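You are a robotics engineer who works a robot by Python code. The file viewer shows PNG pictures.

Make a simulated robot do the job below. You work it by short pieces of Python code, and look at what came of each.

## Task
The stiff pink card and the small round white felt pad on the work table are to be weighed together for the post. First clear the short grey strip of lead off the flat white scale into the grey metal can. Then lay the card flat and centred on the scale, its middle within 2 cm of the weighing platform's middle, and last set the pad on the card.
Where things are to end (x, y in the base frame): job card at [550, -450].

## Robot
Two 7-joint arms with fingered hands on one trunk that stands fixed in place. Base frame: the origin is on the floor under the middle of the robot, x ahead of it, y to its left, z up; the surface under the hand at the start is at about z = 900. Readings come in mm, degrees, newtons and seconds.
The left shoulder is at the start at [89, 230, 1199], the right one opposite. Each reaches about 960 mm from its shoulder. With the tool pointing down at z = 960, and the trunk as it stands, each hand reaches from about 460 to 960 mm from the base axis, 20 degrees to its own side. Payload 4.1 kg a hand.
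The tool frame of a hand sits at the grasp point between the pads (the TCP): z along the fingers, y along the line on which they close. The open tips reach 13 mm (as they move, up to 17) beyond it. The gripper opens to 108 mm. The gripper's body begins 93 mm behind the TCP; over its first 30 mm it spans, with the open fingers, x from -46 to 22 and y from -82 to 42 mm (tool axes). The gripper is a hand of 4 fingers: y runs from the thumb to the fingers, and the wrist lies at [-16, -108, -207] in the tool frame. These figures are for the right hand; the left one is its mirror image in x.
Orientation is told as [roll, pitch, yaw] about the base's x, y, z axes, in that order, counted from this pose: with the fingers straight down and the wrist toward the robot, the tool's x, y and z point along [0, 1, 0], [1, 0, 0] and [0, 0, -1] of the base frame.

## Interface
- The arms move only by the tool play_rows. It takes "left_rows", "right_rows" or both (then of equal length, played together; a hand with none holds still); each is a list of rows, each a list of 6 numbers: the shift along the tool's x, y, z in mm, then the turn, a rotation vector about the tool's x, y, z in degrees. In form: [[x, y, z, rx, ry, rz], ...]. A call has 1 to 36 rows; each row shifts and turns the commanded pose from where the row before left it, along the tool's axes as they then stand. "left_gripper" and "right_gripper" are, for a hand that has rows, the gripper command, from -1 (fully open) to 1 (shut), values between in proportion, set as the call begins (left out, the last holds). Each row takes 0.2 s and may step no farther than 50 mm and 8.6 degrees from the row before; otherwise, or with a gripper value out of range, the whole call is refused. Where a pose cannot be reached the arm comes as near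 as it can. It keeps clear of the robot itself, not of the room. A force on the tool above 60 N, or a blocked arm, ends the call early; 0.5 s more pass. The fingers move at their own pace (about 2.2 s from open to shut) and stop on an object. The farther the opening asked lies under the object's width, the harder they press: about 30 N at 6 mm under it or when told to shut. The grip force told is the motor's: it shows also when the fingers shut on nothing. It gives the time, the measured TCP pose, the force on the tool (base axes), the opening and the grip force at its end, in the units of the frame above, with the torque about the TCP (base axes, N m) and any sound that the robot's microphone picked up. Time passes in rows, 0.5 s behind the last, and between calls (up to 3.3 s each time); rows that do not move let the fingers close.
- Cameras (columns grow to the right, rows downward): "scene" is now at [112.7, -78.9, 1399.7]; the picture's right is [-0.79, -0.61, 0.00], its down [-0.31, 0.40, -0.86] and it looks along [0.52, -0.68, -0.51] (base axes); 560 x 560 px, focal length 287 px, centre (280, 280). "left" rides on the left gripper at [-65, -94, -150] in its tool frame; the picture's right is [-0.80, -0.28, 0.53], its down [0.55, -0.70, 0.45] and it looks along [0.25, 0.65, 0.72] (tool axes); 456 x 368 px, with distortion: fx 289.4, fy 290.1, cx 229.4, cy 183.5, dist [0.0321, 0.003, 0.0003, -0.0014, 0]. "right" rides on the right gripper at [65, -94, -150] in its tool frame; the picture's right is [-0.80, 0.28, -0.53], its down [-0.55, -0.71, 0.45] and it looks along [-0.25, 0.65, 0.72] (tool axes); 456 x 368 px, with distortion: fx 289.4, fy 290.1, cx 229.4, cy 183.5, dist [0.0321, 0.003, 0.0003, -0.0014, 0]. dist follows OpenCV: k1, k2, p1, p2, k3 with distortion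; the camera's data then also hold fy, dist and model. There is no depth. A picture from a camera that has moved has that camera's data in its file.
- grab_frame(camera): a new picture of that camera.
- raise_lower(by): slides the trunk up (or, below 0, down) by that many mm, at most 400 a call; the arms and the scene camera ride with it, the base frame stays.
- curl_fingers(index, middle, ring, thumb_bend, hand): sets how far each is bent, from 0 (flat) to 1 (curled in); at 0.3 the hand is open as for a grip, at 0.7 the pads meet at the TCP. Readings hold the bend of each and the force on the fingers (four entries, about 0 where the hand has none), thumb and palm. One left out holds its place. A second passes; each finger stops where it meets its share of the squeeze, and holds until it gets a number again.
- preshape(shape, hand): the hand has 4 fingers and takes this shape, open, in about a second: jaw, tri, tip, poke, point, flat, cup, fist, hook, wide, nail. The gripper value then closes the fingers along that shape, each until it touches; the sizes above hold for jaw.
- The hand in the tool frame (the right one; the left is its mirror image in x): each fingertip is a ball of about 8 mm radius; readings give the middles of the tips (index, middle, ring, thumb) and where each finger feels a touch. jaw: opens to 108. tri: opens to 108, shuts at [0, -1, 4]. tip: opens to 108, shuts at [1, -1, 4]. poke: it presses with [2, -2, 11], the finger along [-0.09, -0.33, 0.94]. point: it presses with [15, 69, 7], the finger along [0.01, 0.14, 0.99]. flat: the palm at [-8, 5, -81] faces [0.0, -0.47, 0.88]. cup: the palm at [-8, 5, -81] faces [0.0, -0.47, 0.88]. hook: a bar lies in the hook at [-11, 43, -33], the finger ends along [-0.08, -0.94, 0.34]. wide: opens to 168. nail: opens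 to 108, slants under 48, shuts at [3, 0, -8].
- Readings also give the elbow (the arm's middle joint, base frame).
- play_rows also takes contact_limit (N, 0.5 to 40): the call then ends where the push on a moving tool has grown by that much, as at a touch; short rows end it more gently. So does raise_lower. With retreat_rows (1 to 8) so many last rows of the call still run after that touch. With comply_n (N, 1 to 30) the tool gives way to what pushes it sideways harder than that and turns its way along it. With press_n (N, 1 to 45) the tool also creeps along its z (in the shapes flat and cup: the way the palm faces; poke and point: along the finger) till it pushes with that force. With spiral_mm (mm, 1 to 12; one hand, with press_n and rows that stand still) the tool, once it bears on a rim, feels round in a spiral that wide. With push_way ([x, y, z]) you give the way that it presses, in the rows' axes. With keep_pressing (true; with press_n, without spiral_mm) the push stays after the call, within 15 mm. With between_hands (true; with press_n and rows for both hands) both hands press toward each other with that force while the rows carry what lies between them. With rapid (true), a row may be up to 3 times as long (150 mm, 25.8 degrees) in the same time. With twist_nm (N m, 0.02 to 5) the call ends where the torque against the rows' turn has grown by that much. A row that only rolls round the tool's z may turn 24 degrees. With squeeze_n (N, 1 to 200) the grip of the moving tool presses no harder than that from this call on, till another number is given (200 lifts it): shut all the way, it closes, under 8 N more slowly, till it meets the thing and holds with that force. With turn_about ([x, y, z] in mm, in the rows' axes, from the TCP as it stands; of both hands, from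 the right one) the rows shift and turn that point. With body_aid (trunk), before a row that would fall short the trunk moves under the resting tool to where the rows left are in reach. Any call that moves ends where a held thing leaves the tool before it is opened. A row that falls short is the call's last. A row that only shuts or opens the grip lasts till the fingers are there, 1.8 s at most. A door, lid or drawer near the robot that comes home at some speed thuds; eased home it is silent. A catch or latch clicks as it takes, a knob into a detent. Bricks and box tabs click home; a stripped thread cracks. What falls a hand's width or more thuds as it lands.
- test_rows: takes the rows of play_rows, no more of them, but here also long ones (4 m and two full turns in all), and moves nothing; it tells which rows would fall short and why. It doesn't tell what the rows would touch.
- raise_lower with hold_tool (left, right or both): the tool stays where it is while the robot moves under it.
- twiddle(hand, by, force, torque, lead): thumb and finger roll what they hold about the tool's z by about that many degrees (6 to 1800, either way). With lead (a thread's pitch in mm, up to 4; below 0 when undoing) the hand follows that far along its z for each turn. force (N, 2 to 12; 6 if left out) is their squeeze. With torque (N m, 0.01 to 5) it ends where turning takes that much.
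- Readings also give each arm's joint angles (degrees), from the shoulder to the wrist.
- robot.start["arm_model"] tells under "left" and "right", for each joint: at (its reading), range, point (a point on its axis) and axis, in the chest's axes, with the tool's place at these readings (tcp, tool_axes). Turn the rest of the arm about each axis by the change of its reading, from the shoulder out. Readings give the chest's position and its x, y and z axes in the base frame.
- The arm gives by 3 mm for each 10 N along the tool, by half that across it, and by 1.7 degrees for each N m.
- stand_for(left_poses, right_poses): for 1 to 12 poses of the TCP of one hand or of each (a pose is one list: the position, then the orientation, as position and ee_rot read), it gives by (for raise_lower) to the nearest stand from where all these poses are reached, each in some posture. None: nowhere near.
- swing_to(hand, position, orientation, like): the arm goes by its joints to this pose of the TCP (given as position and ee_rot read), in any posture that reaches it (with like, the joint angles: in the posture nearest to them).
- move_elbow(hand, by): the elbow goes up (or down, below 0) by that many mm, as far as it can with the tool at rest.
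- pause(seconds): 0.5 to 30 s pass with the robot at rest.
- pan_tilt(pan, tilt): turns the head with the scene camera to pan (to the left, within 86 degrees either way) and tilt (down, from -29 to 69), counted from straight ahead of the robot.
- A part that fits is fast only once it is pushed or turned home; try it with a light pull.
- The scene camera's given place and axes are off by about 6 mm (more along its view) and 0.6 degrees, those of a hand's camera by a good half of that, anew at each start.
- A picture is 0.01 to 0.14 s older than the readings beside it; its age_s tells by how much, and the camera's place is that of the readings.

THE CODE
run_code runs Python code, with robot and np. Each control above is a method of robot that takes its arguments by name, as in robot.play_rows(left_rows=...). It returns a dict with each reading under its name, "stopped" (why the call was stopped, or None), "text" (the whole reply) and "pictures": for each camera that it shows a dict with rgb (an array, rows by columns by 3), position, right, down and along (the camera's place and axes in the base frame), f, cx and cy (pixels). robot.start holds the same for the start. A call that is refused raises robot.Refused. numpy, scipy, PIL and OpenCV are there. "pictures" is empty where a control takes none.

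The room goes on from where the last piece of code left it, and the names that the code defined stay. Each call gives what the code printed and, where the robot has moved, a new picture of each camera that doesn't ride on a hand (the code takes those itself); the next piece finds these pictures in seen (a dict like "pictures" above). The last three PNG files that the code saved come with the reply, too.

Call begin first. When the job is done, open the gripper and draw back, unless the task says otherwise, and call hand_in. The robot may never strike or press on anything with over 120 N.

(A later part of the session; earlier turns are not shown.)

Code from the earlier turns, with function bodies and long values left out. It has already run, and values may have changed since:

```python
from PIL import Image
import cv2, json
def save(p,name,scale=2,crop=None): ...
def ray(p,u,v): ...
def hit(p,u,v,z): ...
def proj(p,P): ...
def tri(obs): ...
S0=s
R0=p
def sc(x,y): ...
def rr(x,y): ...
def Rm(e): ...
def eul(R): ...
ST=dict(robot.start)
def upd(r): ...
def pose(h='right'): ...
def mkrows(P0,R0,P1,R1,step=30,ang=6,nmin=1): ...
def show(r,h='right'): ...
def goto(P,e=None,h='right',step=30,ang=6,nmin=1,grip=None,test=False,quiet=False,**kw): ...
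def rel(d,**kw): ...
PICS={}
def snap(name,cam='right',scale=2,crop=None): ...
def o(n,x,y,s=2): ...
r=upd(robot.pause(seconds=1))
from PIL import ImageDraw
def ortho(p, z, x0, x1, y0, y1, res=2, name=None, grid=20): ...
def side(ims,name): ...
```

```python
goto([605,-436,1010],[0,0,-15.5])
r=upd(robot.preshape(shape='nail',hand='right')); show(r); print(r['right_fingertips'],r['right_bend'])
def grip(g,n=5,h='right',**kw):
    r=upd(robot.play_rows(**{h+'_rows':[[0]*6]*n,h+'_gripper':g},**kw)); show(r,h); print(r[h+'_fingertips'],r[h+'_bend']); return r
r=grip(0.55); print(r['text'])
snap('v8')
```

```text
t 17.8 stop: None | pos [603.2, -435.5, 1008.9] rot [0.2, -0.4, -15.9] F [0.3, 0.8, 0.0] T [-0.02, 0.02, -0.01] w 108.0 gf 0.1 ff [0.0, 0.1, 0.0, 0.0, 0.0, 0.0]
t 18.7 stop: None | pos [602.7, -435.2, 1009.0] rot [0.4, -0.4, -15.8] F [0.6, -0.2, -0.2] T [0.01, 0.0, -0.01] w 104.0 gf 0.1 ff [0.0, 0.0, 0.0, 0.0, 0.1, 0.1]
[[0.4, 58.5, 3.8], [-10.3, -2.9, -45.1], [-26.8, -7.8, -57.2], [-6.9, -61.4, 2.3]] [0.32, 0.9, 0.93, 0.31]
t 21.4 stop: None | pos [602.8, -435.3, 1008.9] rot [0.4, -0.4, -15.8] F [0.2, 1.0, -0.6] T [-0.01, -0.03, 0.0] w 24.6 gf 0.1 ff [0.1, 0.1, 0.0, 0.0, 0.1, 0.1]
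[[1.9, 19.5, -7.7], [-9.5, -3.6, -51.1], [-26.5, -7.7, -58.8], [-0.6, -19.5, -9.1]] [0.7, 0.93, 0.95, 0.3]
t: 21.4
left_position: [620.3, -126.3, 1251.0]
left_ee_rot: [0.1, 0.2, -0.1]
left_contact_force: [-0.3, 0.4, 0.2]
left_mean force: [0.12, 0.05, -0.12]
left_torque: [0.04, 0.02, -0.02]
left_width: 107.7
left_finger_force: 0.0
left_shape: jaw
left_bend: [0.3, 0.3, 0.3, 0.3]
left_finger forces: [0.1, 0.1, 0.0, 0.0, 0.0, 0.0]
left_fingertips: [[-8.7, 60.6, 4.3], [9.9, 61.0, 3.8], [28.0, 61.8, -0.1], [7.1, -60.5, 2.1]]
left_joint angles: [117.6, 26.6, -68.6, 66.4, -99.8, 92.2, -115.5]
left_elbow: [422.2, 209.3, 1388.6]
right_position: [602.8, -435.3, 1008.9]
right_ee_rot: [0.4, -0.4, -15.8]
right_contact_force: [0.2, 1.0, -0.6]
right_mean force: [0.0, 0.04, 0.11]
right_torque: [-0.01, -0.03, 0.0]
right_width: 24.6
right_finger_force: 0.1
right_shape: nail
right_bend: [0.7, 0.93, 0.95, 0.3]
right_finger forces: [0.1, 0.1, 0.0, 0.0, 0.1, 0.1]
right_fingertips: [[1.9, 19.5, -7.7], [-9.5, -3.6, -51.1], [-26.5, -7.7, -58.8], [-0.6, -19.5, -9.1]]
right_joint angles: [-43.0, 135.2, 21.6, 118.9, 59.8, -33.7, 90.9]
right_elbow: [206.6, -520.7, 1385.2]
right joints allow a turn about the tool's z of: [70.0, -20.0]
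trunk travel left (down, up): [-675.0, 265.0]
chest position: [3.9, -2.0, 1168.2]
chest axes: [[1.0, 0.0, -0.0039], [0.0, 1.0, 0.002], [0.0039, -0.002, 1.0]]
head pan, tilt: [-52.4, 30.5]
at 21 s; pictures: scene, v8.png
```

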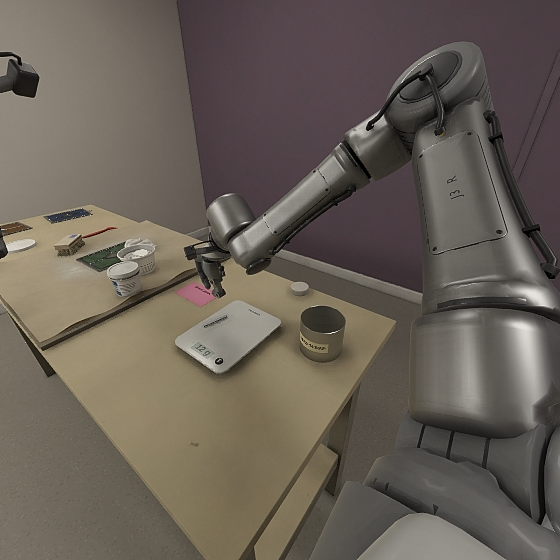

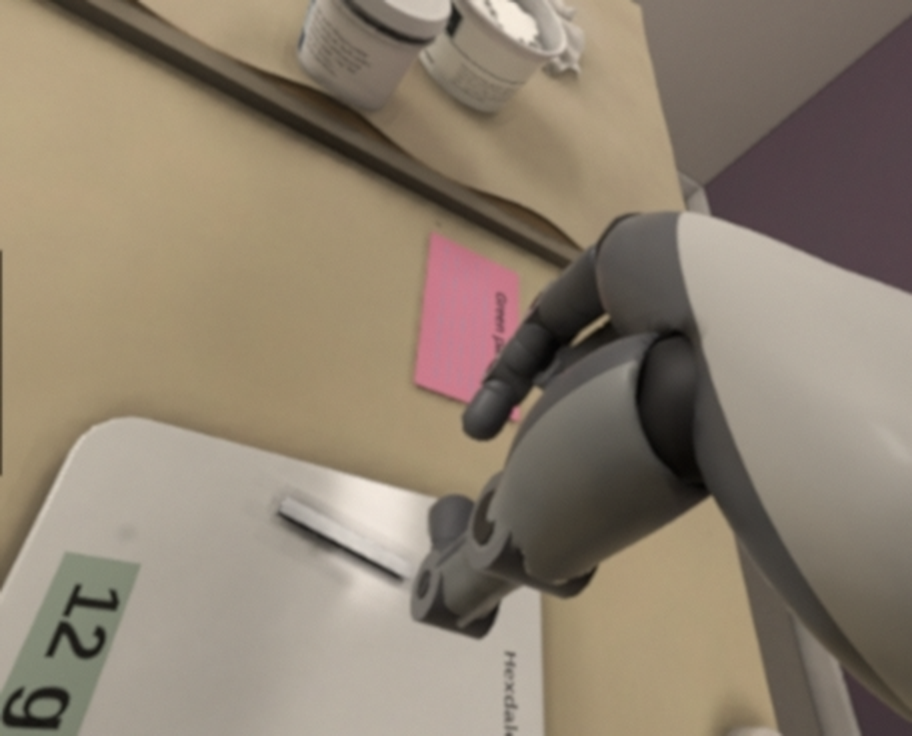

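```python
def tips(h='right'):
    P,R=pose(h); return P+np.array(ST[h+'_fingertips'])@R.T
def mark(p,pts,name,scale=3,crop=None):
    im=Image.fromarray(np.asarray(p['rgb']).astype(np.uint8)); im=im.resize((im.width*scale,im.height*scale),Image.LANCZOS); d=ImageDraw.Draw(im)
    for P in pts:
        u,v=(proj(p,P)+.5)*scale; d.ellipse([u-3,v-3,u+3,v+3],outline=(255,0,0))
    if crop: im=im.crop([c*scale for c in crop])
    im.save(name)
goto([607,-436,945],[0,0,-15.5],step=12)
p=snap('v9'); print(tips())
mark(p,list(tips())+[[607.5,-435.5,920]],'a.png',5,(120,140,320,340))
side([ortho(PICS[n],920,570,650,-490,-380,4,None,10) for n in('v8','v9')],'b.png')
```

```text
t 23.1 stop: None | pos [606.0, -437.0, 945.1] rot [-0.1, 0.3, -15.5] F [0.7, -0.2, -0.3] T [-0.03, 0.01, -0.06] w 24.6 gf 0.0 ff [0.1, 0.0, 0.1, 0.1, 0.0, 0.0]
[[ 625.34 -440.38  952.69]
 [ 600.27 -445.18  996.23]
 [ 591.82 -460.46 1003.99]
 [ 587.1  -432.36  954.3 ]]
at 23 s; pictures: scene, v9.png, a.png, b.png
```

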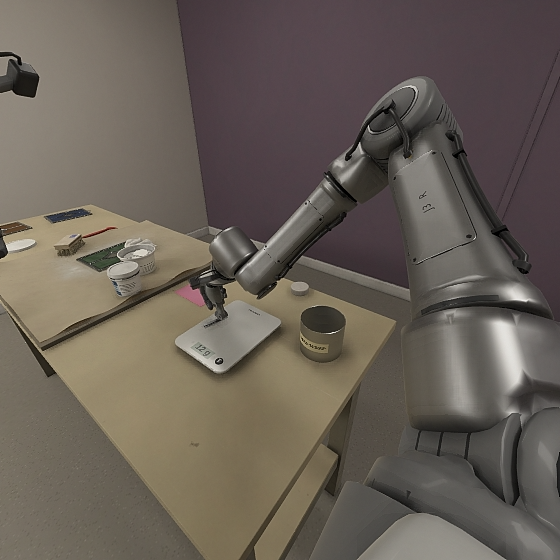

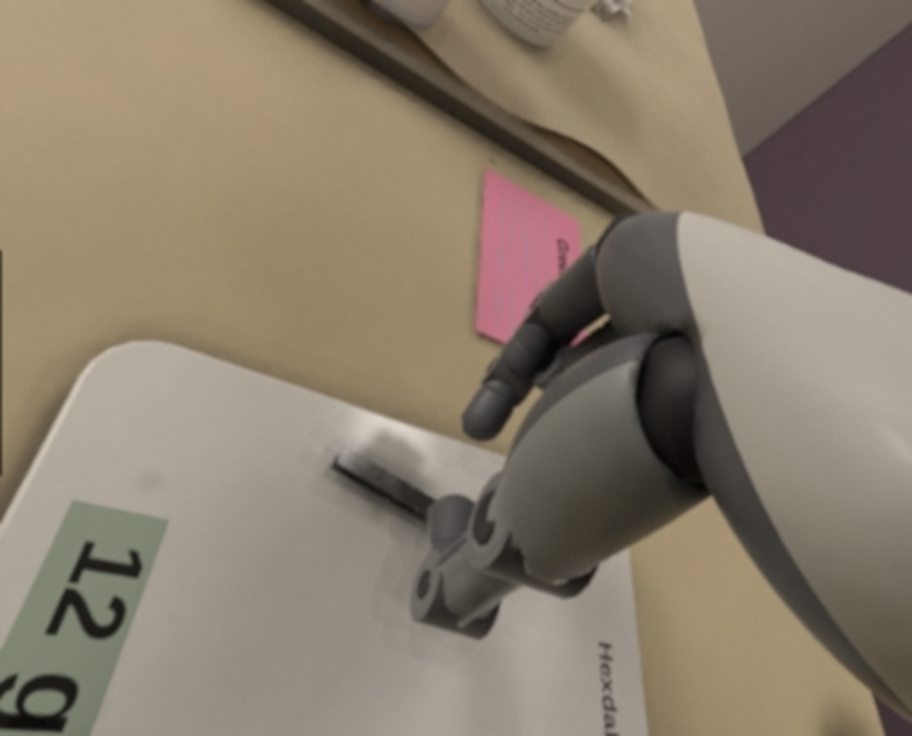

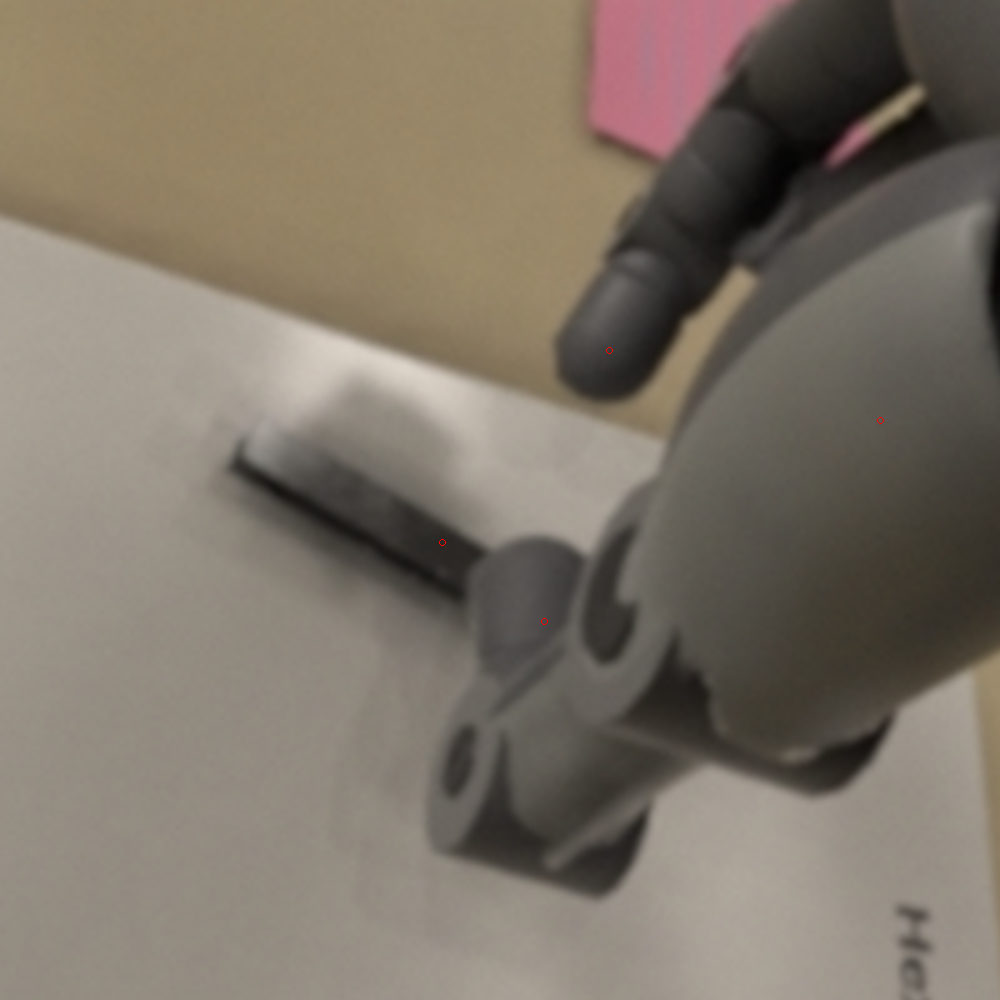

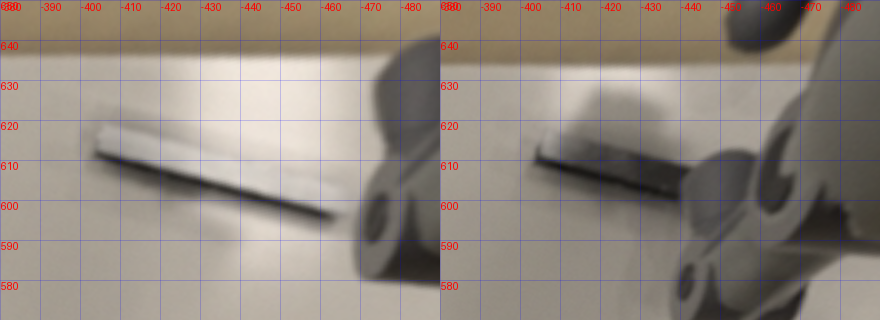

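```python
r=goto([607,-436,926],[0,0,-15.5],step=5,contact_limit=3)
p=snap('v10'); mark(p,list(tips()),'a.png',5,(120,140,320,340))
r=upd(robot.play_rows(right_rows=[[0]*6]*8,press_n=3)); show(r); print(r['text'][:300]); print(tips())
p=snap('v11'); mark(p,list(tips()),'b.png',5,(120,140,320,340))
```

```text
t 24.3 stop: None | pos [608.3, -435.7, 926.2] rot [-0.1, 0.2, -15.4] F [-0.4, 0.4, 0.5] T [0.0, 0.01, -0.01] w 24.6 gf 0.1 ff [0.0, 0.0, 0.1, 0.0, 0.0, 0.1]
t 26.2 stop: None | pos [606.8, -437.0, 919.2] rot [-0.2, 0.2, -15.4] F [0.4, -0.1, 1.7] T [0.0, -0.04, 0.04] w 25.0 gf 0.0 ff [2.7, 0.1, 0.1, 0.0, 0.0, 0.0]
  > right_touch: [[5.3, 17.2, 0.9], -, -, -]
t: 26.2
left_position: [620.1, -126.1, 1251.2]
left_ee_rot: [0.1, 0.2, -0.1]
left_contact_force: [0.5, -0.1, 0.2]
left_mean force: [-0.04, -0.1, -0.03]
left_torque: [-0.01, 0.0, 0.0]
left_width: 107.7
left_finger_force: 0.0
left_shape: jaw
left_bend: [0.3, 0.3, 0.3, 0.3]
left_finger forces: [0.0, 0.
[[ 626.14 -440.33  926.83]
 [ 601.03 -445.08  970.35]
 [ 592.59 -460.36  978.12]
 [ 587.88 -432.38  928.37]]
at 26 s; pictures: scene, a.png, v11.png, b.png
```

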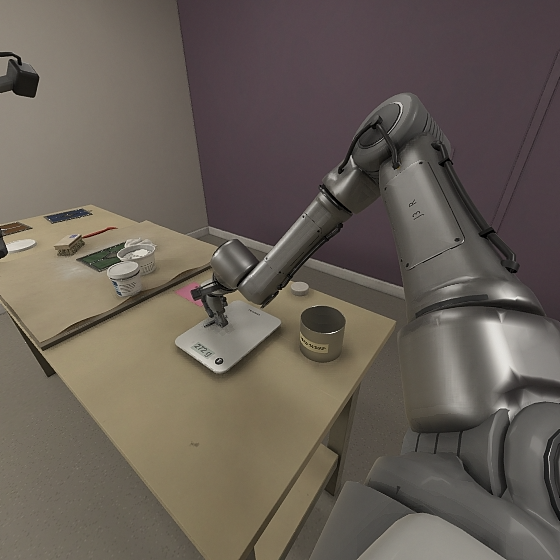

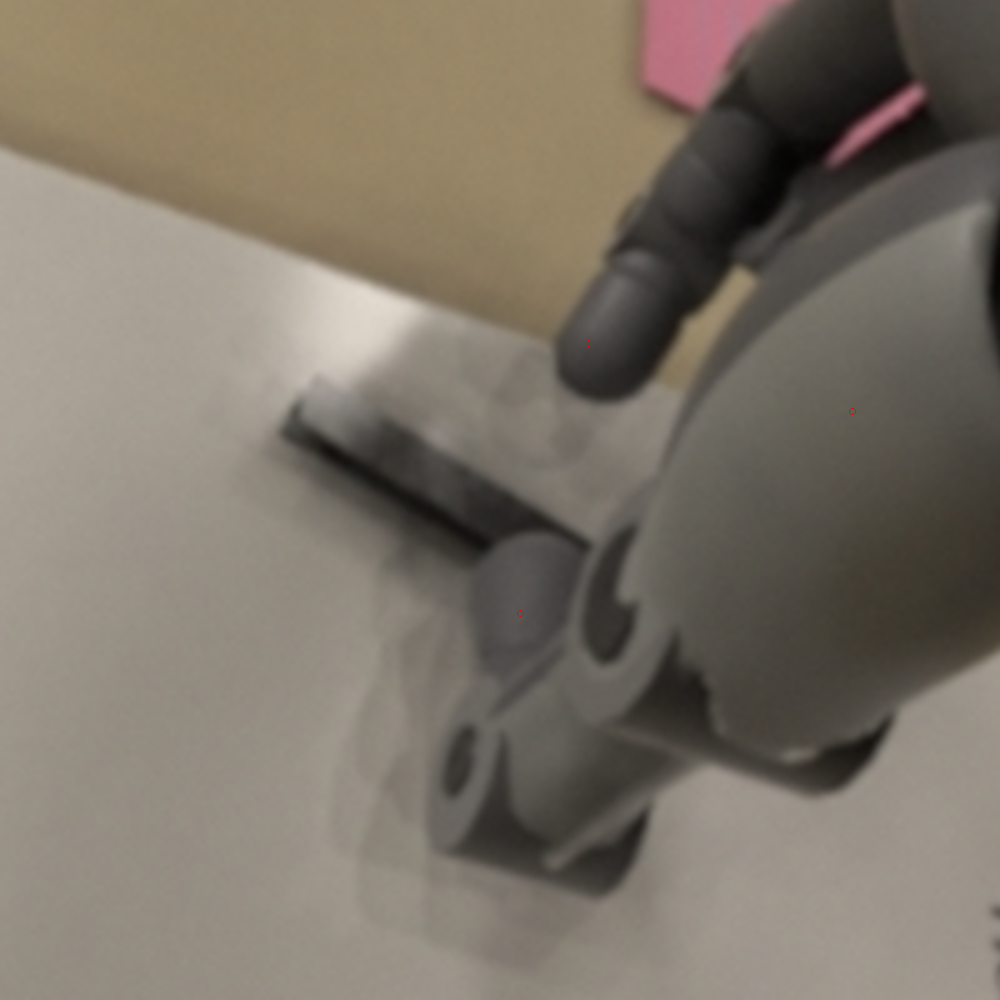

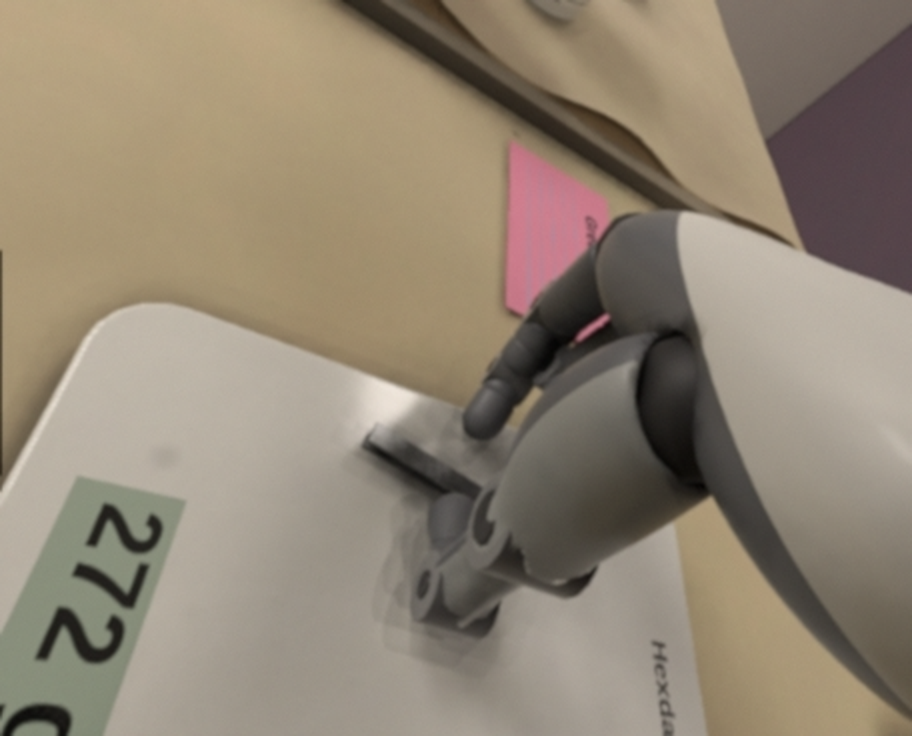

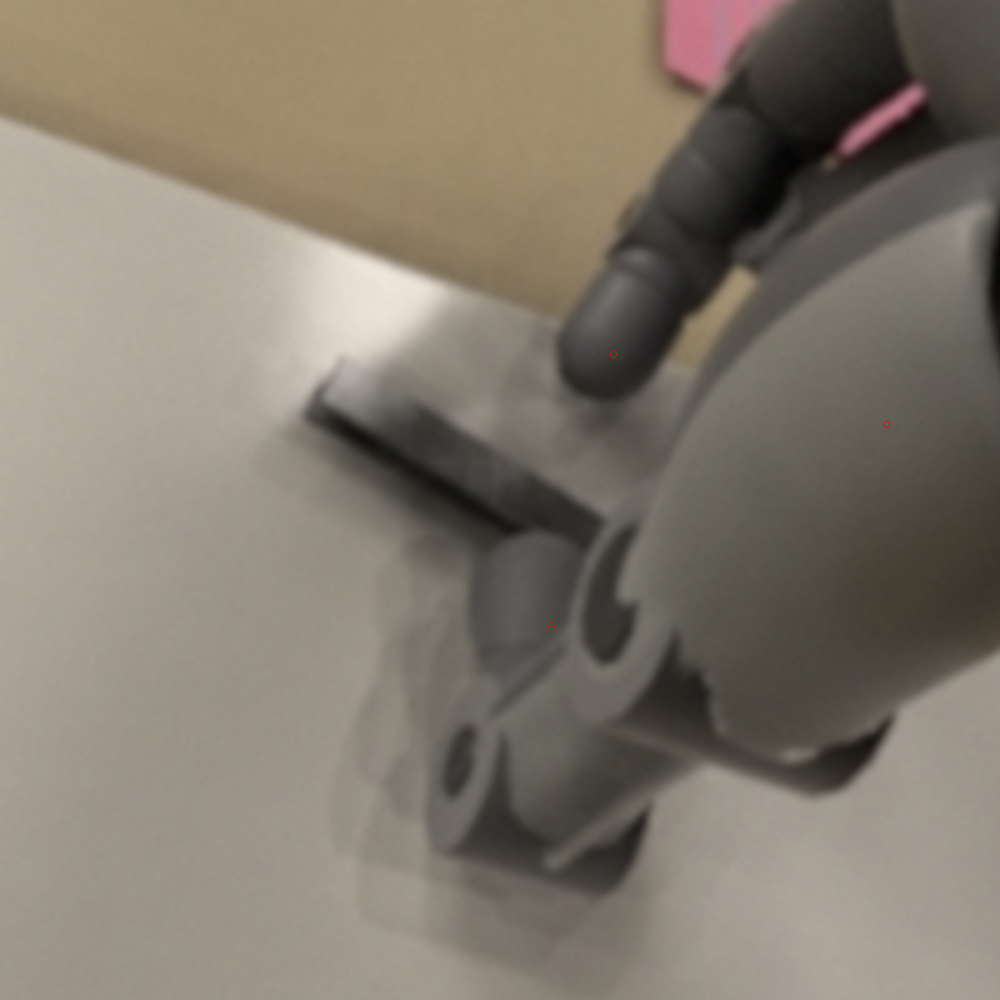

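```python
r=upd(robot.play_rows(right_rows=[[0,0,0,-0.5,0,0]]*3+[[0]*6]*3,press_n=3)); show(r)
r=upd(robot.play_rows(right_rows=[[0]*6]*10,right_gripper=1,squeeze_n=5,press_n=3)); show(r); print(r['right_fingertips'])
p=snap('v12'); mark(p,[],'a.png',5,(120,140,320,340))
```

```text
t 27.7 stop: None | pos [608.6, -434.8, 919.2] rot [-0.1, -1.6, -15.3] F [-0.2, -0.1, 3.7] T [0.03, -0.08, 0.01] w 24.0 gf 0.1 ff [3.1, 0.0, 0.0, 0.1, 0.1, 0.1]
  > right_touch: [[5.7, 16.6, 0.7], -, -, -]
t 30.7 stop: None | pos [608.4, -435.1, 918.7] rot [0.0, -1.4, -15.3] F [-0.3, 0.4, 2.3] T [-0.03, 0.02, -0.01] w 3.8 gf 5.1 ff [4.6, 0.0, 0.0, 0.0, 3.9, 0.0]
  > right_touch: [[2.9, 5.9, -4.9], -, -, [1.3, -3.2, -5.1]]
[[2.8, 10.0, -7.9], [-10.0, -3.1, -61.1], [-27.6, -6.4, -69.5], [1.7, -8.8, -8.7]]
at 31 s; pictures: scene, v12.png, a.png
```

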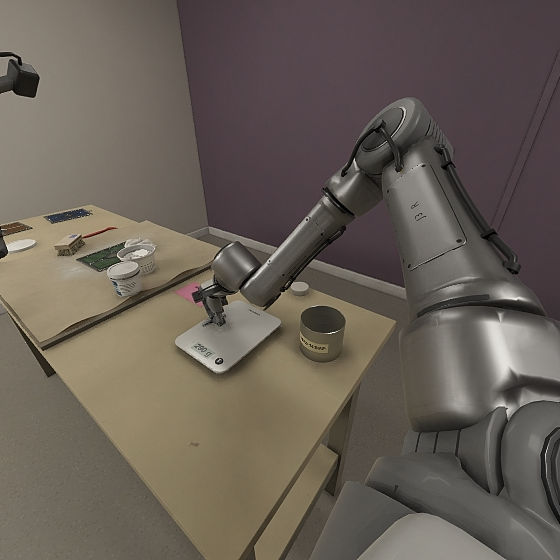

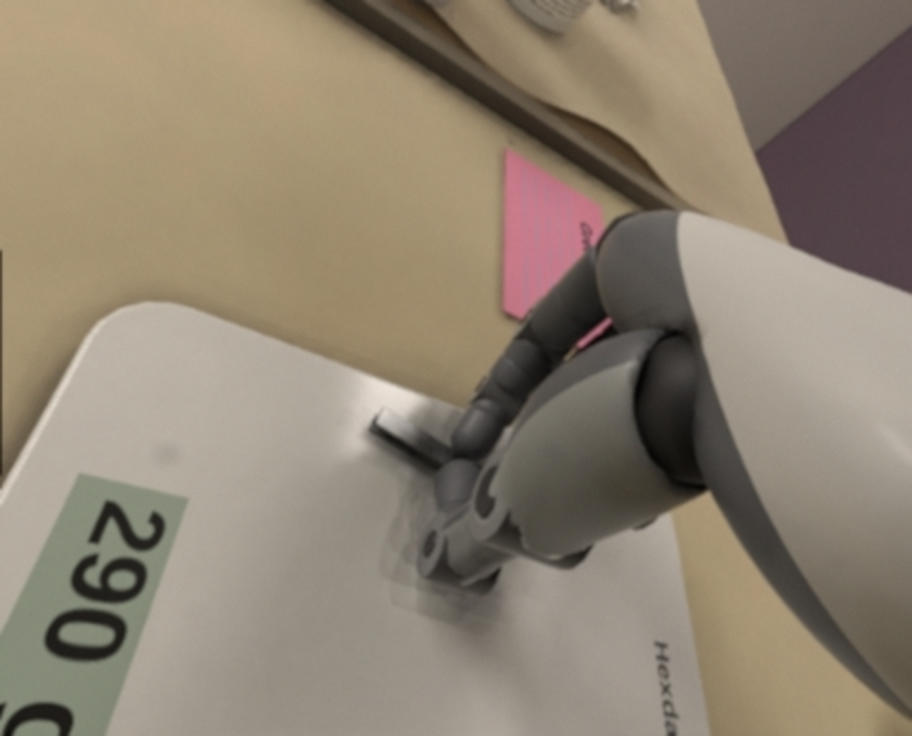

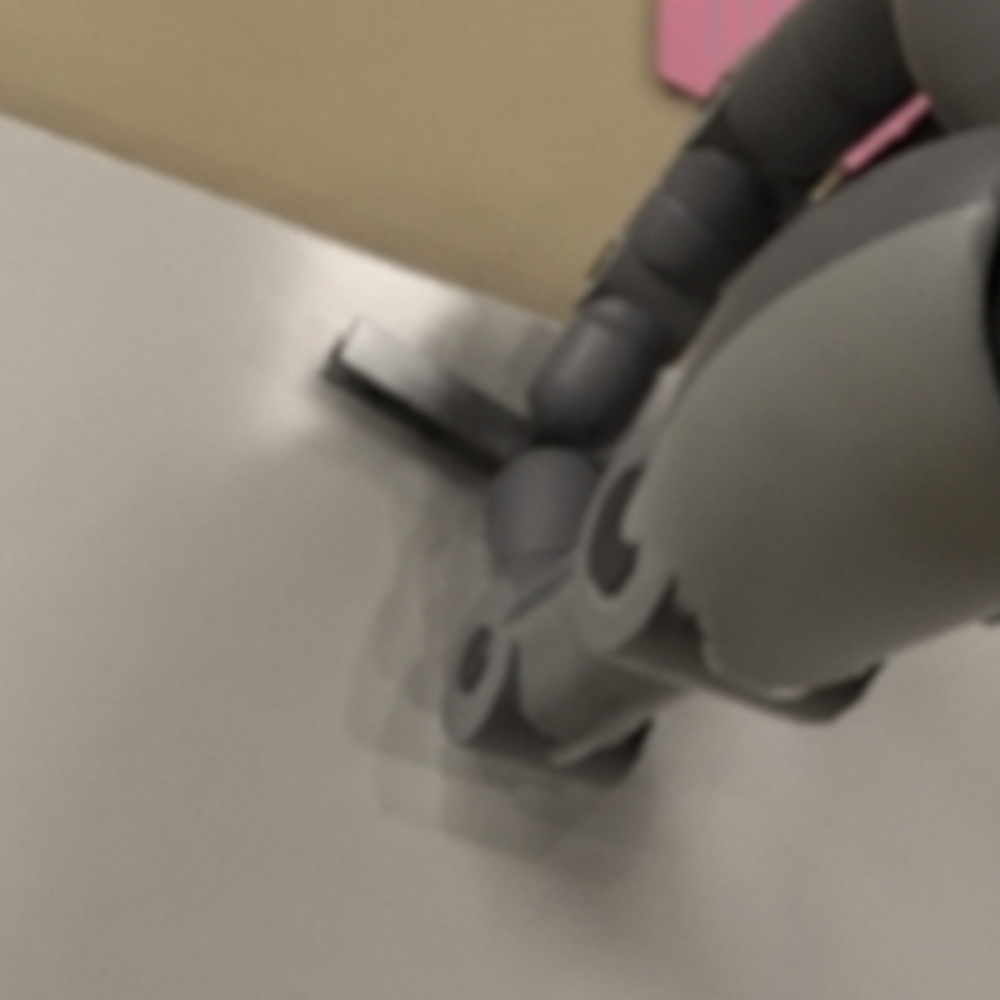

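```python
r=upd(robot.play_rows(right_rows=[[0,0,-4,0,0,0]]*4)); show(r); print(r['right_fingertips'])
p=snap('v13'); mark(p,[],'a.png',5,(120,140,320,340))
```

```text
t 32.7 stop: None | pos [608.1, -436.8, 933.5] rot [0.0, -1.3, -15.3] F [-0.4, -0.5, -0.2] T [-0.01, -0.02, -0.02] w 0.0 gf 4.9 ff [3.3, 0.0, 0.1, 0.0, 3.1, 0.0]
  > right_touch: [[0.1, 4.6, -1.0], -, -, [-1.0, -1.3, -1.8]]
[[4.0, 7.5, -6.9], [-10.0, -3.1, -61.1], [-27.0, -5.0, -70.3], [1.9, -7.3, -9.0]]
at 33 s; pictures: scene, v13.png, a.png
```

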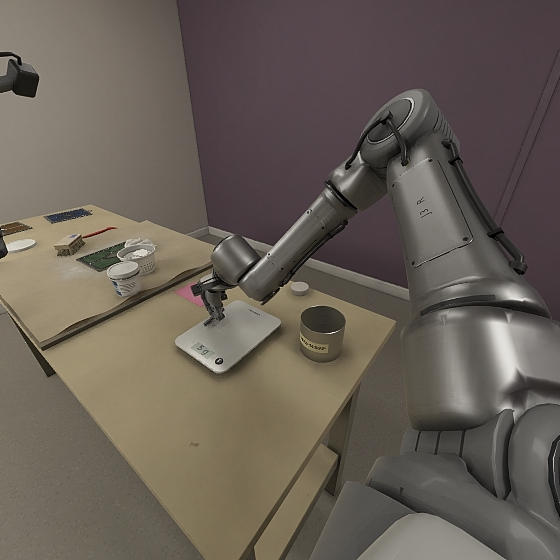

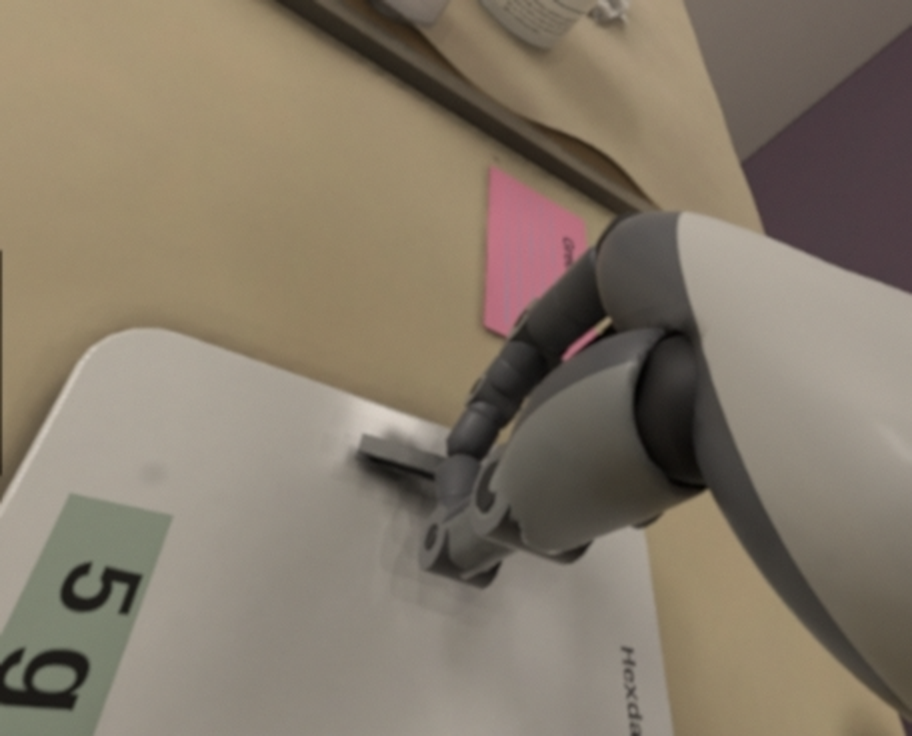

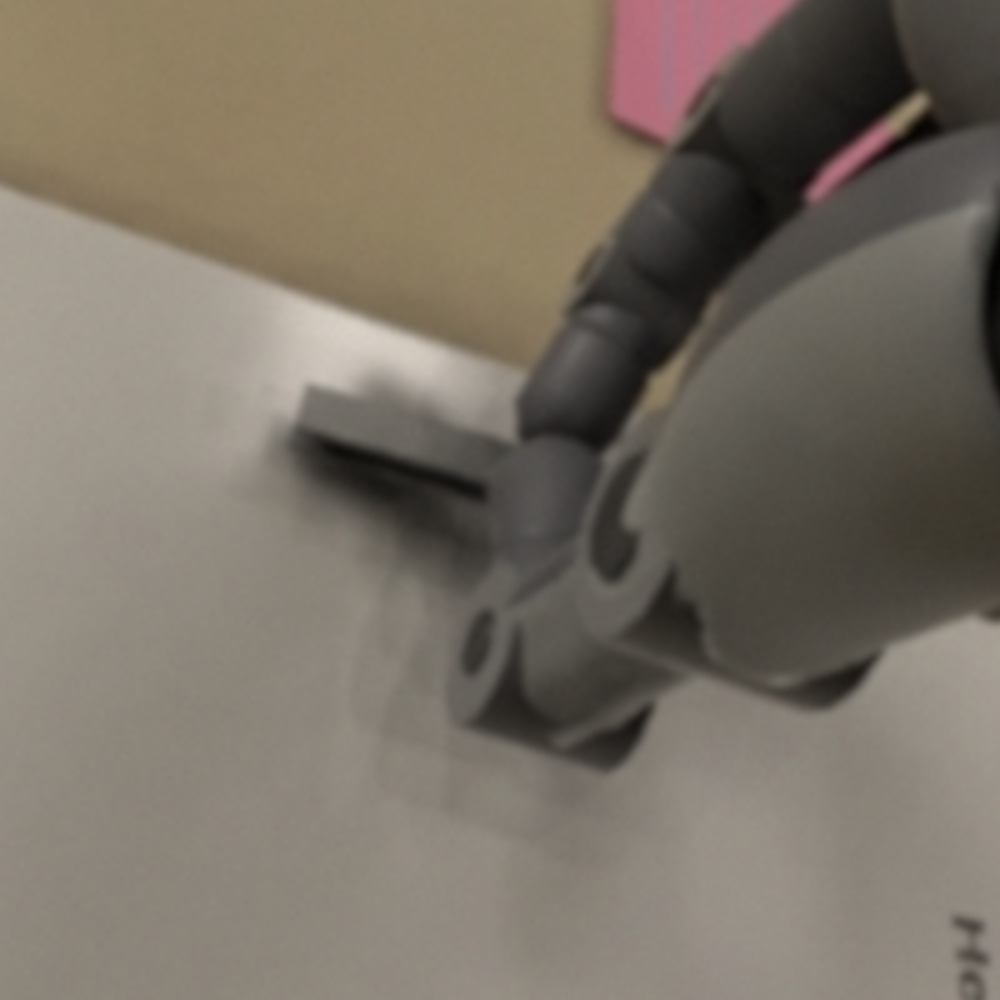

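```python
r=upd(robot.pause(seconds=1.5)); show(r); print(r['right_fingertips'])
p=snap('v14'); mark(p,[],'a.png',5,(120,140,320,340))
q=snap('s14','scene',8,(170,280,290,380))
```

```text
t 34.2 stop: None | pos [607.8, -436.4, 932.5] rot [0.0, -1.4, -15.3] F [-0.4, 0.1, 0.1] T [0.04, 0.01, -0.05] w 0.0 gf 5.3 ff [0.0, 0.0, 0.0, 0.0, 0.0, 0.1]
[[3.2, 6.2, -6.4], [-10.0, -3.1, -61.1], [-27.0, -5.0, -70.3], [2.6, -4.6, -9.1]]
at 34 s; pictures: scene, v14.png, a.png, s14.png
```

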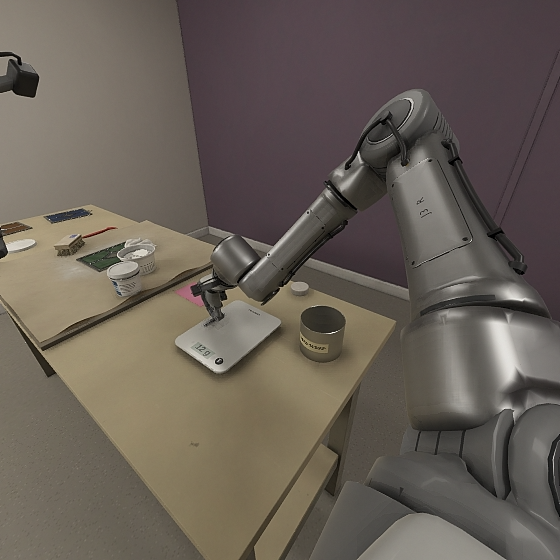

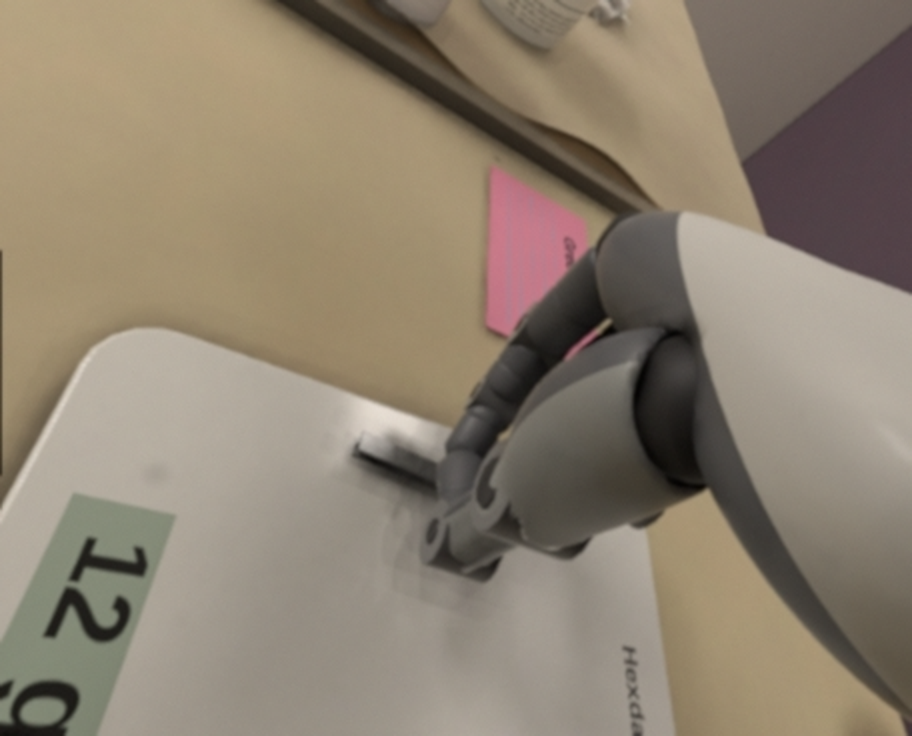

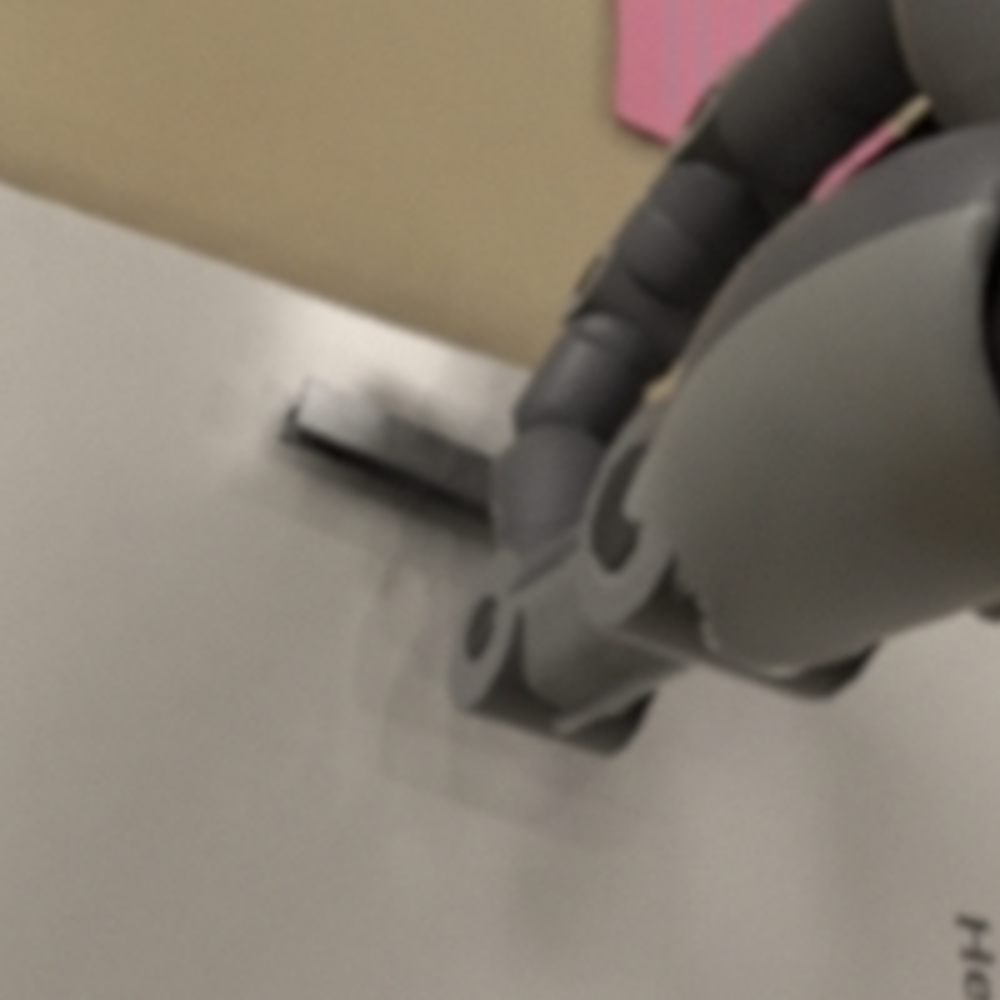

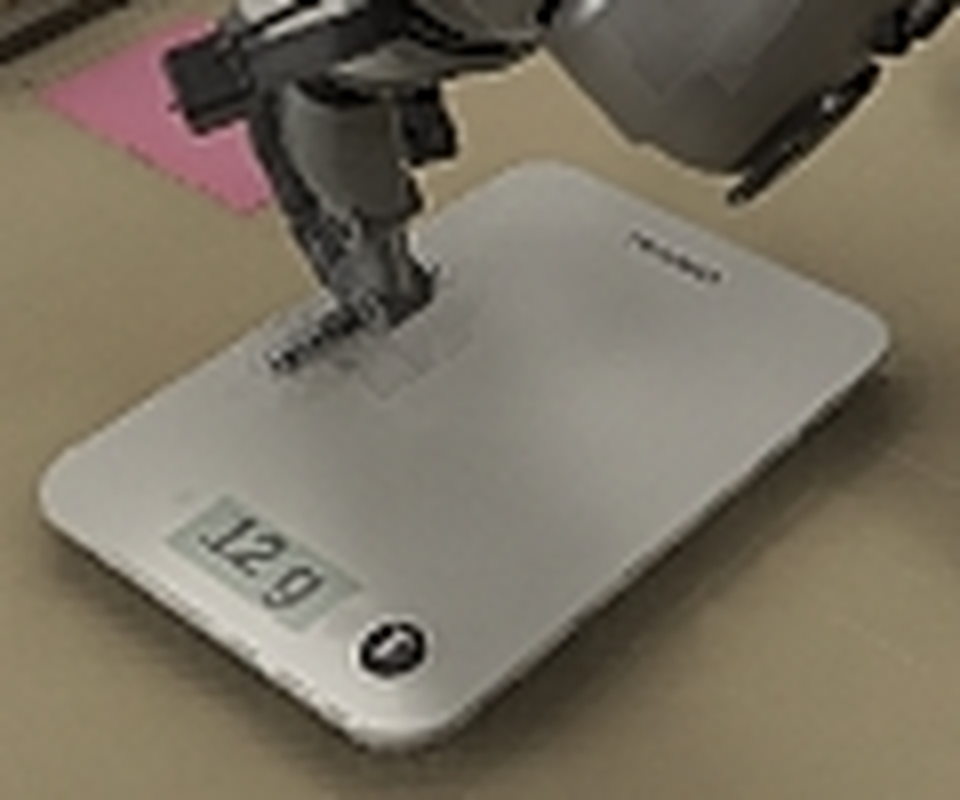

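```python
rel([0,0,25]); grip(0.55)
goto([600,-470,975],[0,0,-15.5]); p=snap('w1'); mark(p,[],'a.png',6,(90,170,250,300))
goto([610,-500,975],[0,15,-15.5]); p=snap('w2'); mark(p,[],'b.png',6,(60,130,220,260))
side([ortho(PICS[n],918.3,580,640,-480,-390,6,None,10) for n in('w1','w2')],'c.png')
```

```text
t 34.8 stop: stopped in row 1 (right hand): the held thing left the tool; the commanded pose is now the measured one | pos [607.9, -436.6, 932.4] rot [0.0, -1.3, -15.3] F [0.5, -0.3, -0.1] T [-0.01, 0.06, 0.02] w 0.0 gf 4.4 ff [0.0, 0.0, 0.1, 0.0, 0.0, 0.0]
t 36.6 stop: None | pos [607.7, -436.4, 932.8] rot [0.0, -1.4, -15.3] F [-0.8, 0.4, -0.3] T [0.02, 0.04, 0.0] w 24.4 gf 0.0 ff [0.1, 0.0, 0.0, 0.0, 0.0, 0.1]
[[1.7, 20.0, -7.1], [-9.7, -4.7, -50.7], [-26.9, -8.4, -60.3], [0.4, -20.8, -9.1]] [0.7, 0.93, 0.95, 0.29]
t 37.5 stop: None | pos [599.1, -468.7, 975.4] rot [0.2, -0.2, -15.2] F [-0.5, -0.5, -0.1] T [-0.02, 0.0, 0.01] w 24.4 gf 0.0 ff [0.0, 0.0, 0.0, 0.1, 0.1, 0.1]
t 39.2 stop: None | pos [610.7, -500.2, 975.5] rot [-0.4, 15.2, -15.9] F [0.5, 0.0, -1.2] T [0.05, 0.0, 0.03] w 24.4 gf 0.0 ff [0.0, 0.0, 0.0, 0.1, 0.0, 0.0]
at 39 s; pictures: scene, w2.png, b.png, c.png
```

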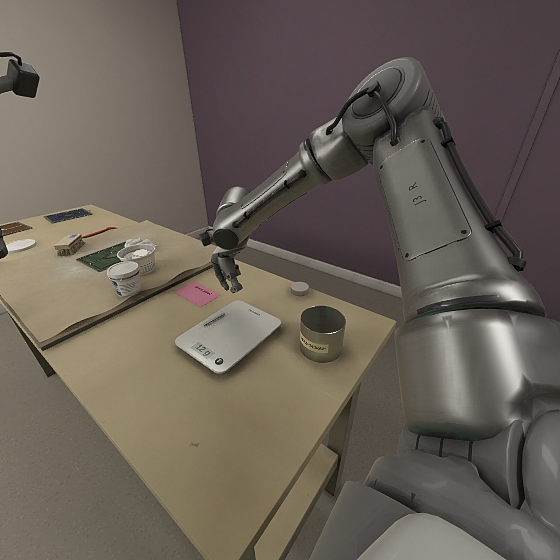

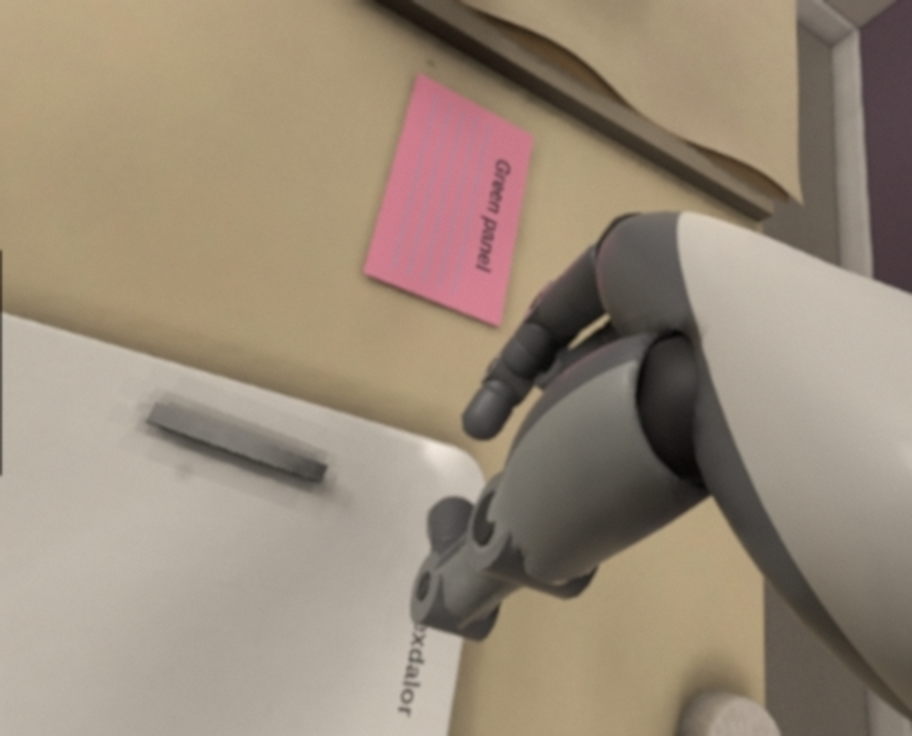

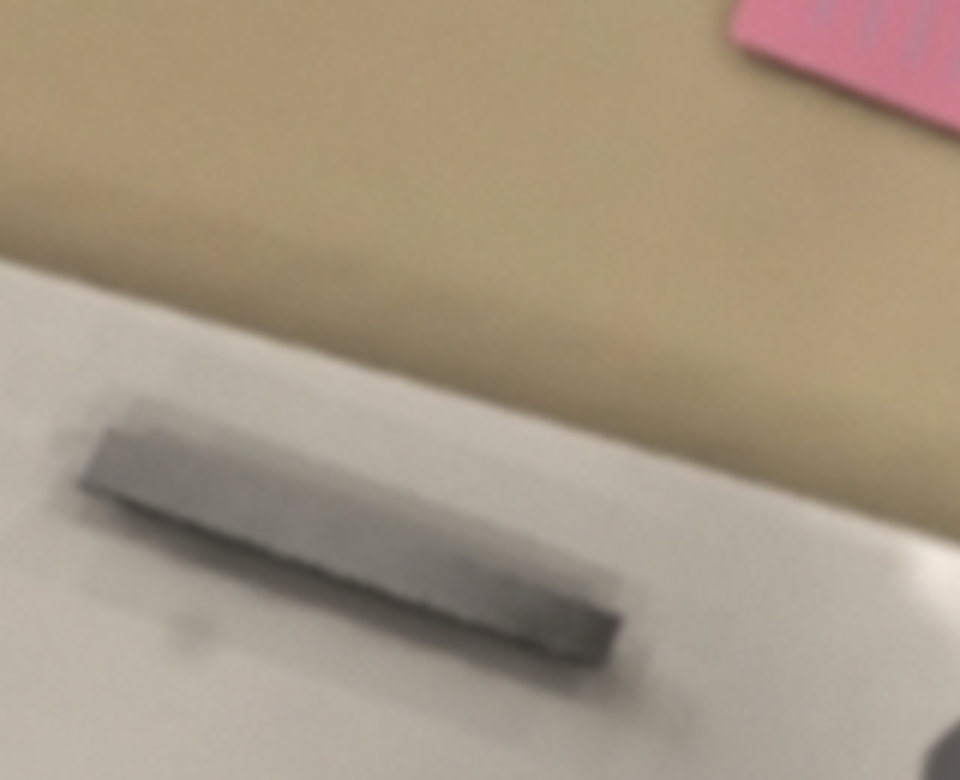

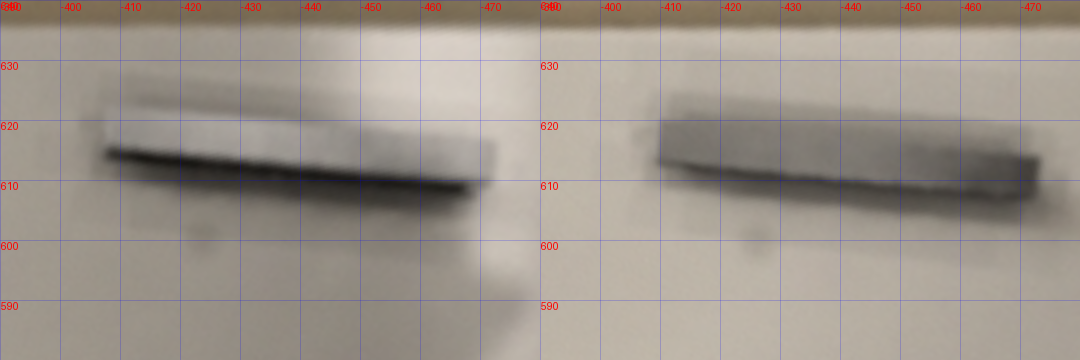

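```python
goto([612,-439,965],[0,0,-5.5])
r=upd(robot.preshape(shape='tri',hand='right')); show(r); print(r['right_fingertips'],r['right_bend'])
for g in (0.6,0.75,0.9,1.0,0.65):
    grip(g,n=3)
p=snap('w3'); mark(p,list(tips()),'a.png',5,(120,140,320,340))
```

```text
t 40.3 stop: None | pos [608.8, -441.2, 965.1] rot [-0.4, 0.0, -5.7] F [0.0, 0.5, -0.7] T [-0.01, 0.0, -0.01] w 24.4 gf 0.1 ff [0.1, 0.0, 0.1, 0.0, 0.0, 0.1]
t 41.2 stop: None | pos [609.2, -441.6, 964.9] rot [-0.2, 0.3, -5.8] F [0.1, -0.5, 0.4] T [-0.01, 0.0, -0.02] w 102.7 gf 0.0 ff [0.0, 0.0, 0.1, 0.0, 0.1, 0.0]
[[8.8, 60.1, 4.5], [-9.7, 55.2, 4.5], [-26.9, -8.4, -60.3], [-7.0, -60.0, 2.2]] [0.31, 0.35, 0.95, 0.31]
t 44.2 stop: None | pos [609.0, -440.8, 964.9] rot [-0.2, 0.3, -5.8] F [0.2, -1.0, -0.7] T [0.02, -0.02, 0.02] w 19.9 gf 0.2 ff [0.0, 0.0, 0.1, 0.0, 0.1, 0.0]
[[8.6, 19.6, 4.8], [-9.9, 19.2, 4.2], [-26.9, -8.4, -60.3], [-1.4, -19.7, 3.9]] [0.61, 0.62, 0.95, 0.63]
t 45.2 stop: None | pos [610.5, -438.8, 965.1] rot [-0.2, 0.2, -5.8] F [-0.2, -1.0, 0.4] T [-0.01, 0.01, 0.0] w 13.1 gf 0.1 ff [0.1, 0.1, 0.0, 0.1, 0.0, 0.0]
[[8.2, 13.9, 5.1], [-8.8, 13.9, 3.8], [-26.9, -8.4, -60.3], [-0.3, -15.1, 3.3]] [0.65, 0.65, 0.95, 0.65]
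t 46.9 stop: None | pos [610.5, -438.8, 965.1] rot [-0.2, 0.3, -5.8] F [-0.3, 0.7, 0.5] T [-0.01, 0.01, 0.04] w 3.3 gf 0.0 ff [0.0, 0.1, 0.0, 0.0, 0.1, 0.0]
[[8.9, 10.4, 5.1], [-10.2, 9.5, 4.8], [-27.0, -7.5, -60.0], [-0.1, -11.6, 4.6]] [0.67, 0.68, 0.95, 0.69]
t 48.0 stop: None | pos [610.5, -438.8, 965.1] rot [-0.2, 0.3, -5.8] F [-0.4, 0.3, -0.4] T [0.02, 0.04, 0.01] w 0.0 gf 4.8 ff [0.1, 0.1, 0.0, 0.1, 0.1, 0.0]
[[9.9, 5.1, 4.4], [-8.0, 4.3, 3.9], [-26.5, -7.3, -63.8], [1.7, -4.5, 3.1]] [0.7, 0.71, 0.98, 0.7]
t 49.5 stop: None | pos [610.5, -438.8, 965.1] rot [-0.2, 0.3, -5.8] F [-0.3, 0.1, 0.4] T [-0.03, 0.02, 0.01] w 18.0 gf 0.1 ff [0.0, 0.1, 0.0, 0.0, 0.1, 0.0]
[[9.6, 16.7, 5.1], [-9.4, 16.7, 3.6], [-27.6, -8.0, -60.0], [0.2, -18.3, 2.3]] [0.63, 0.63, 0.95, 0.63]
at 50 s; pictures: scene, w3.png, a.png
```

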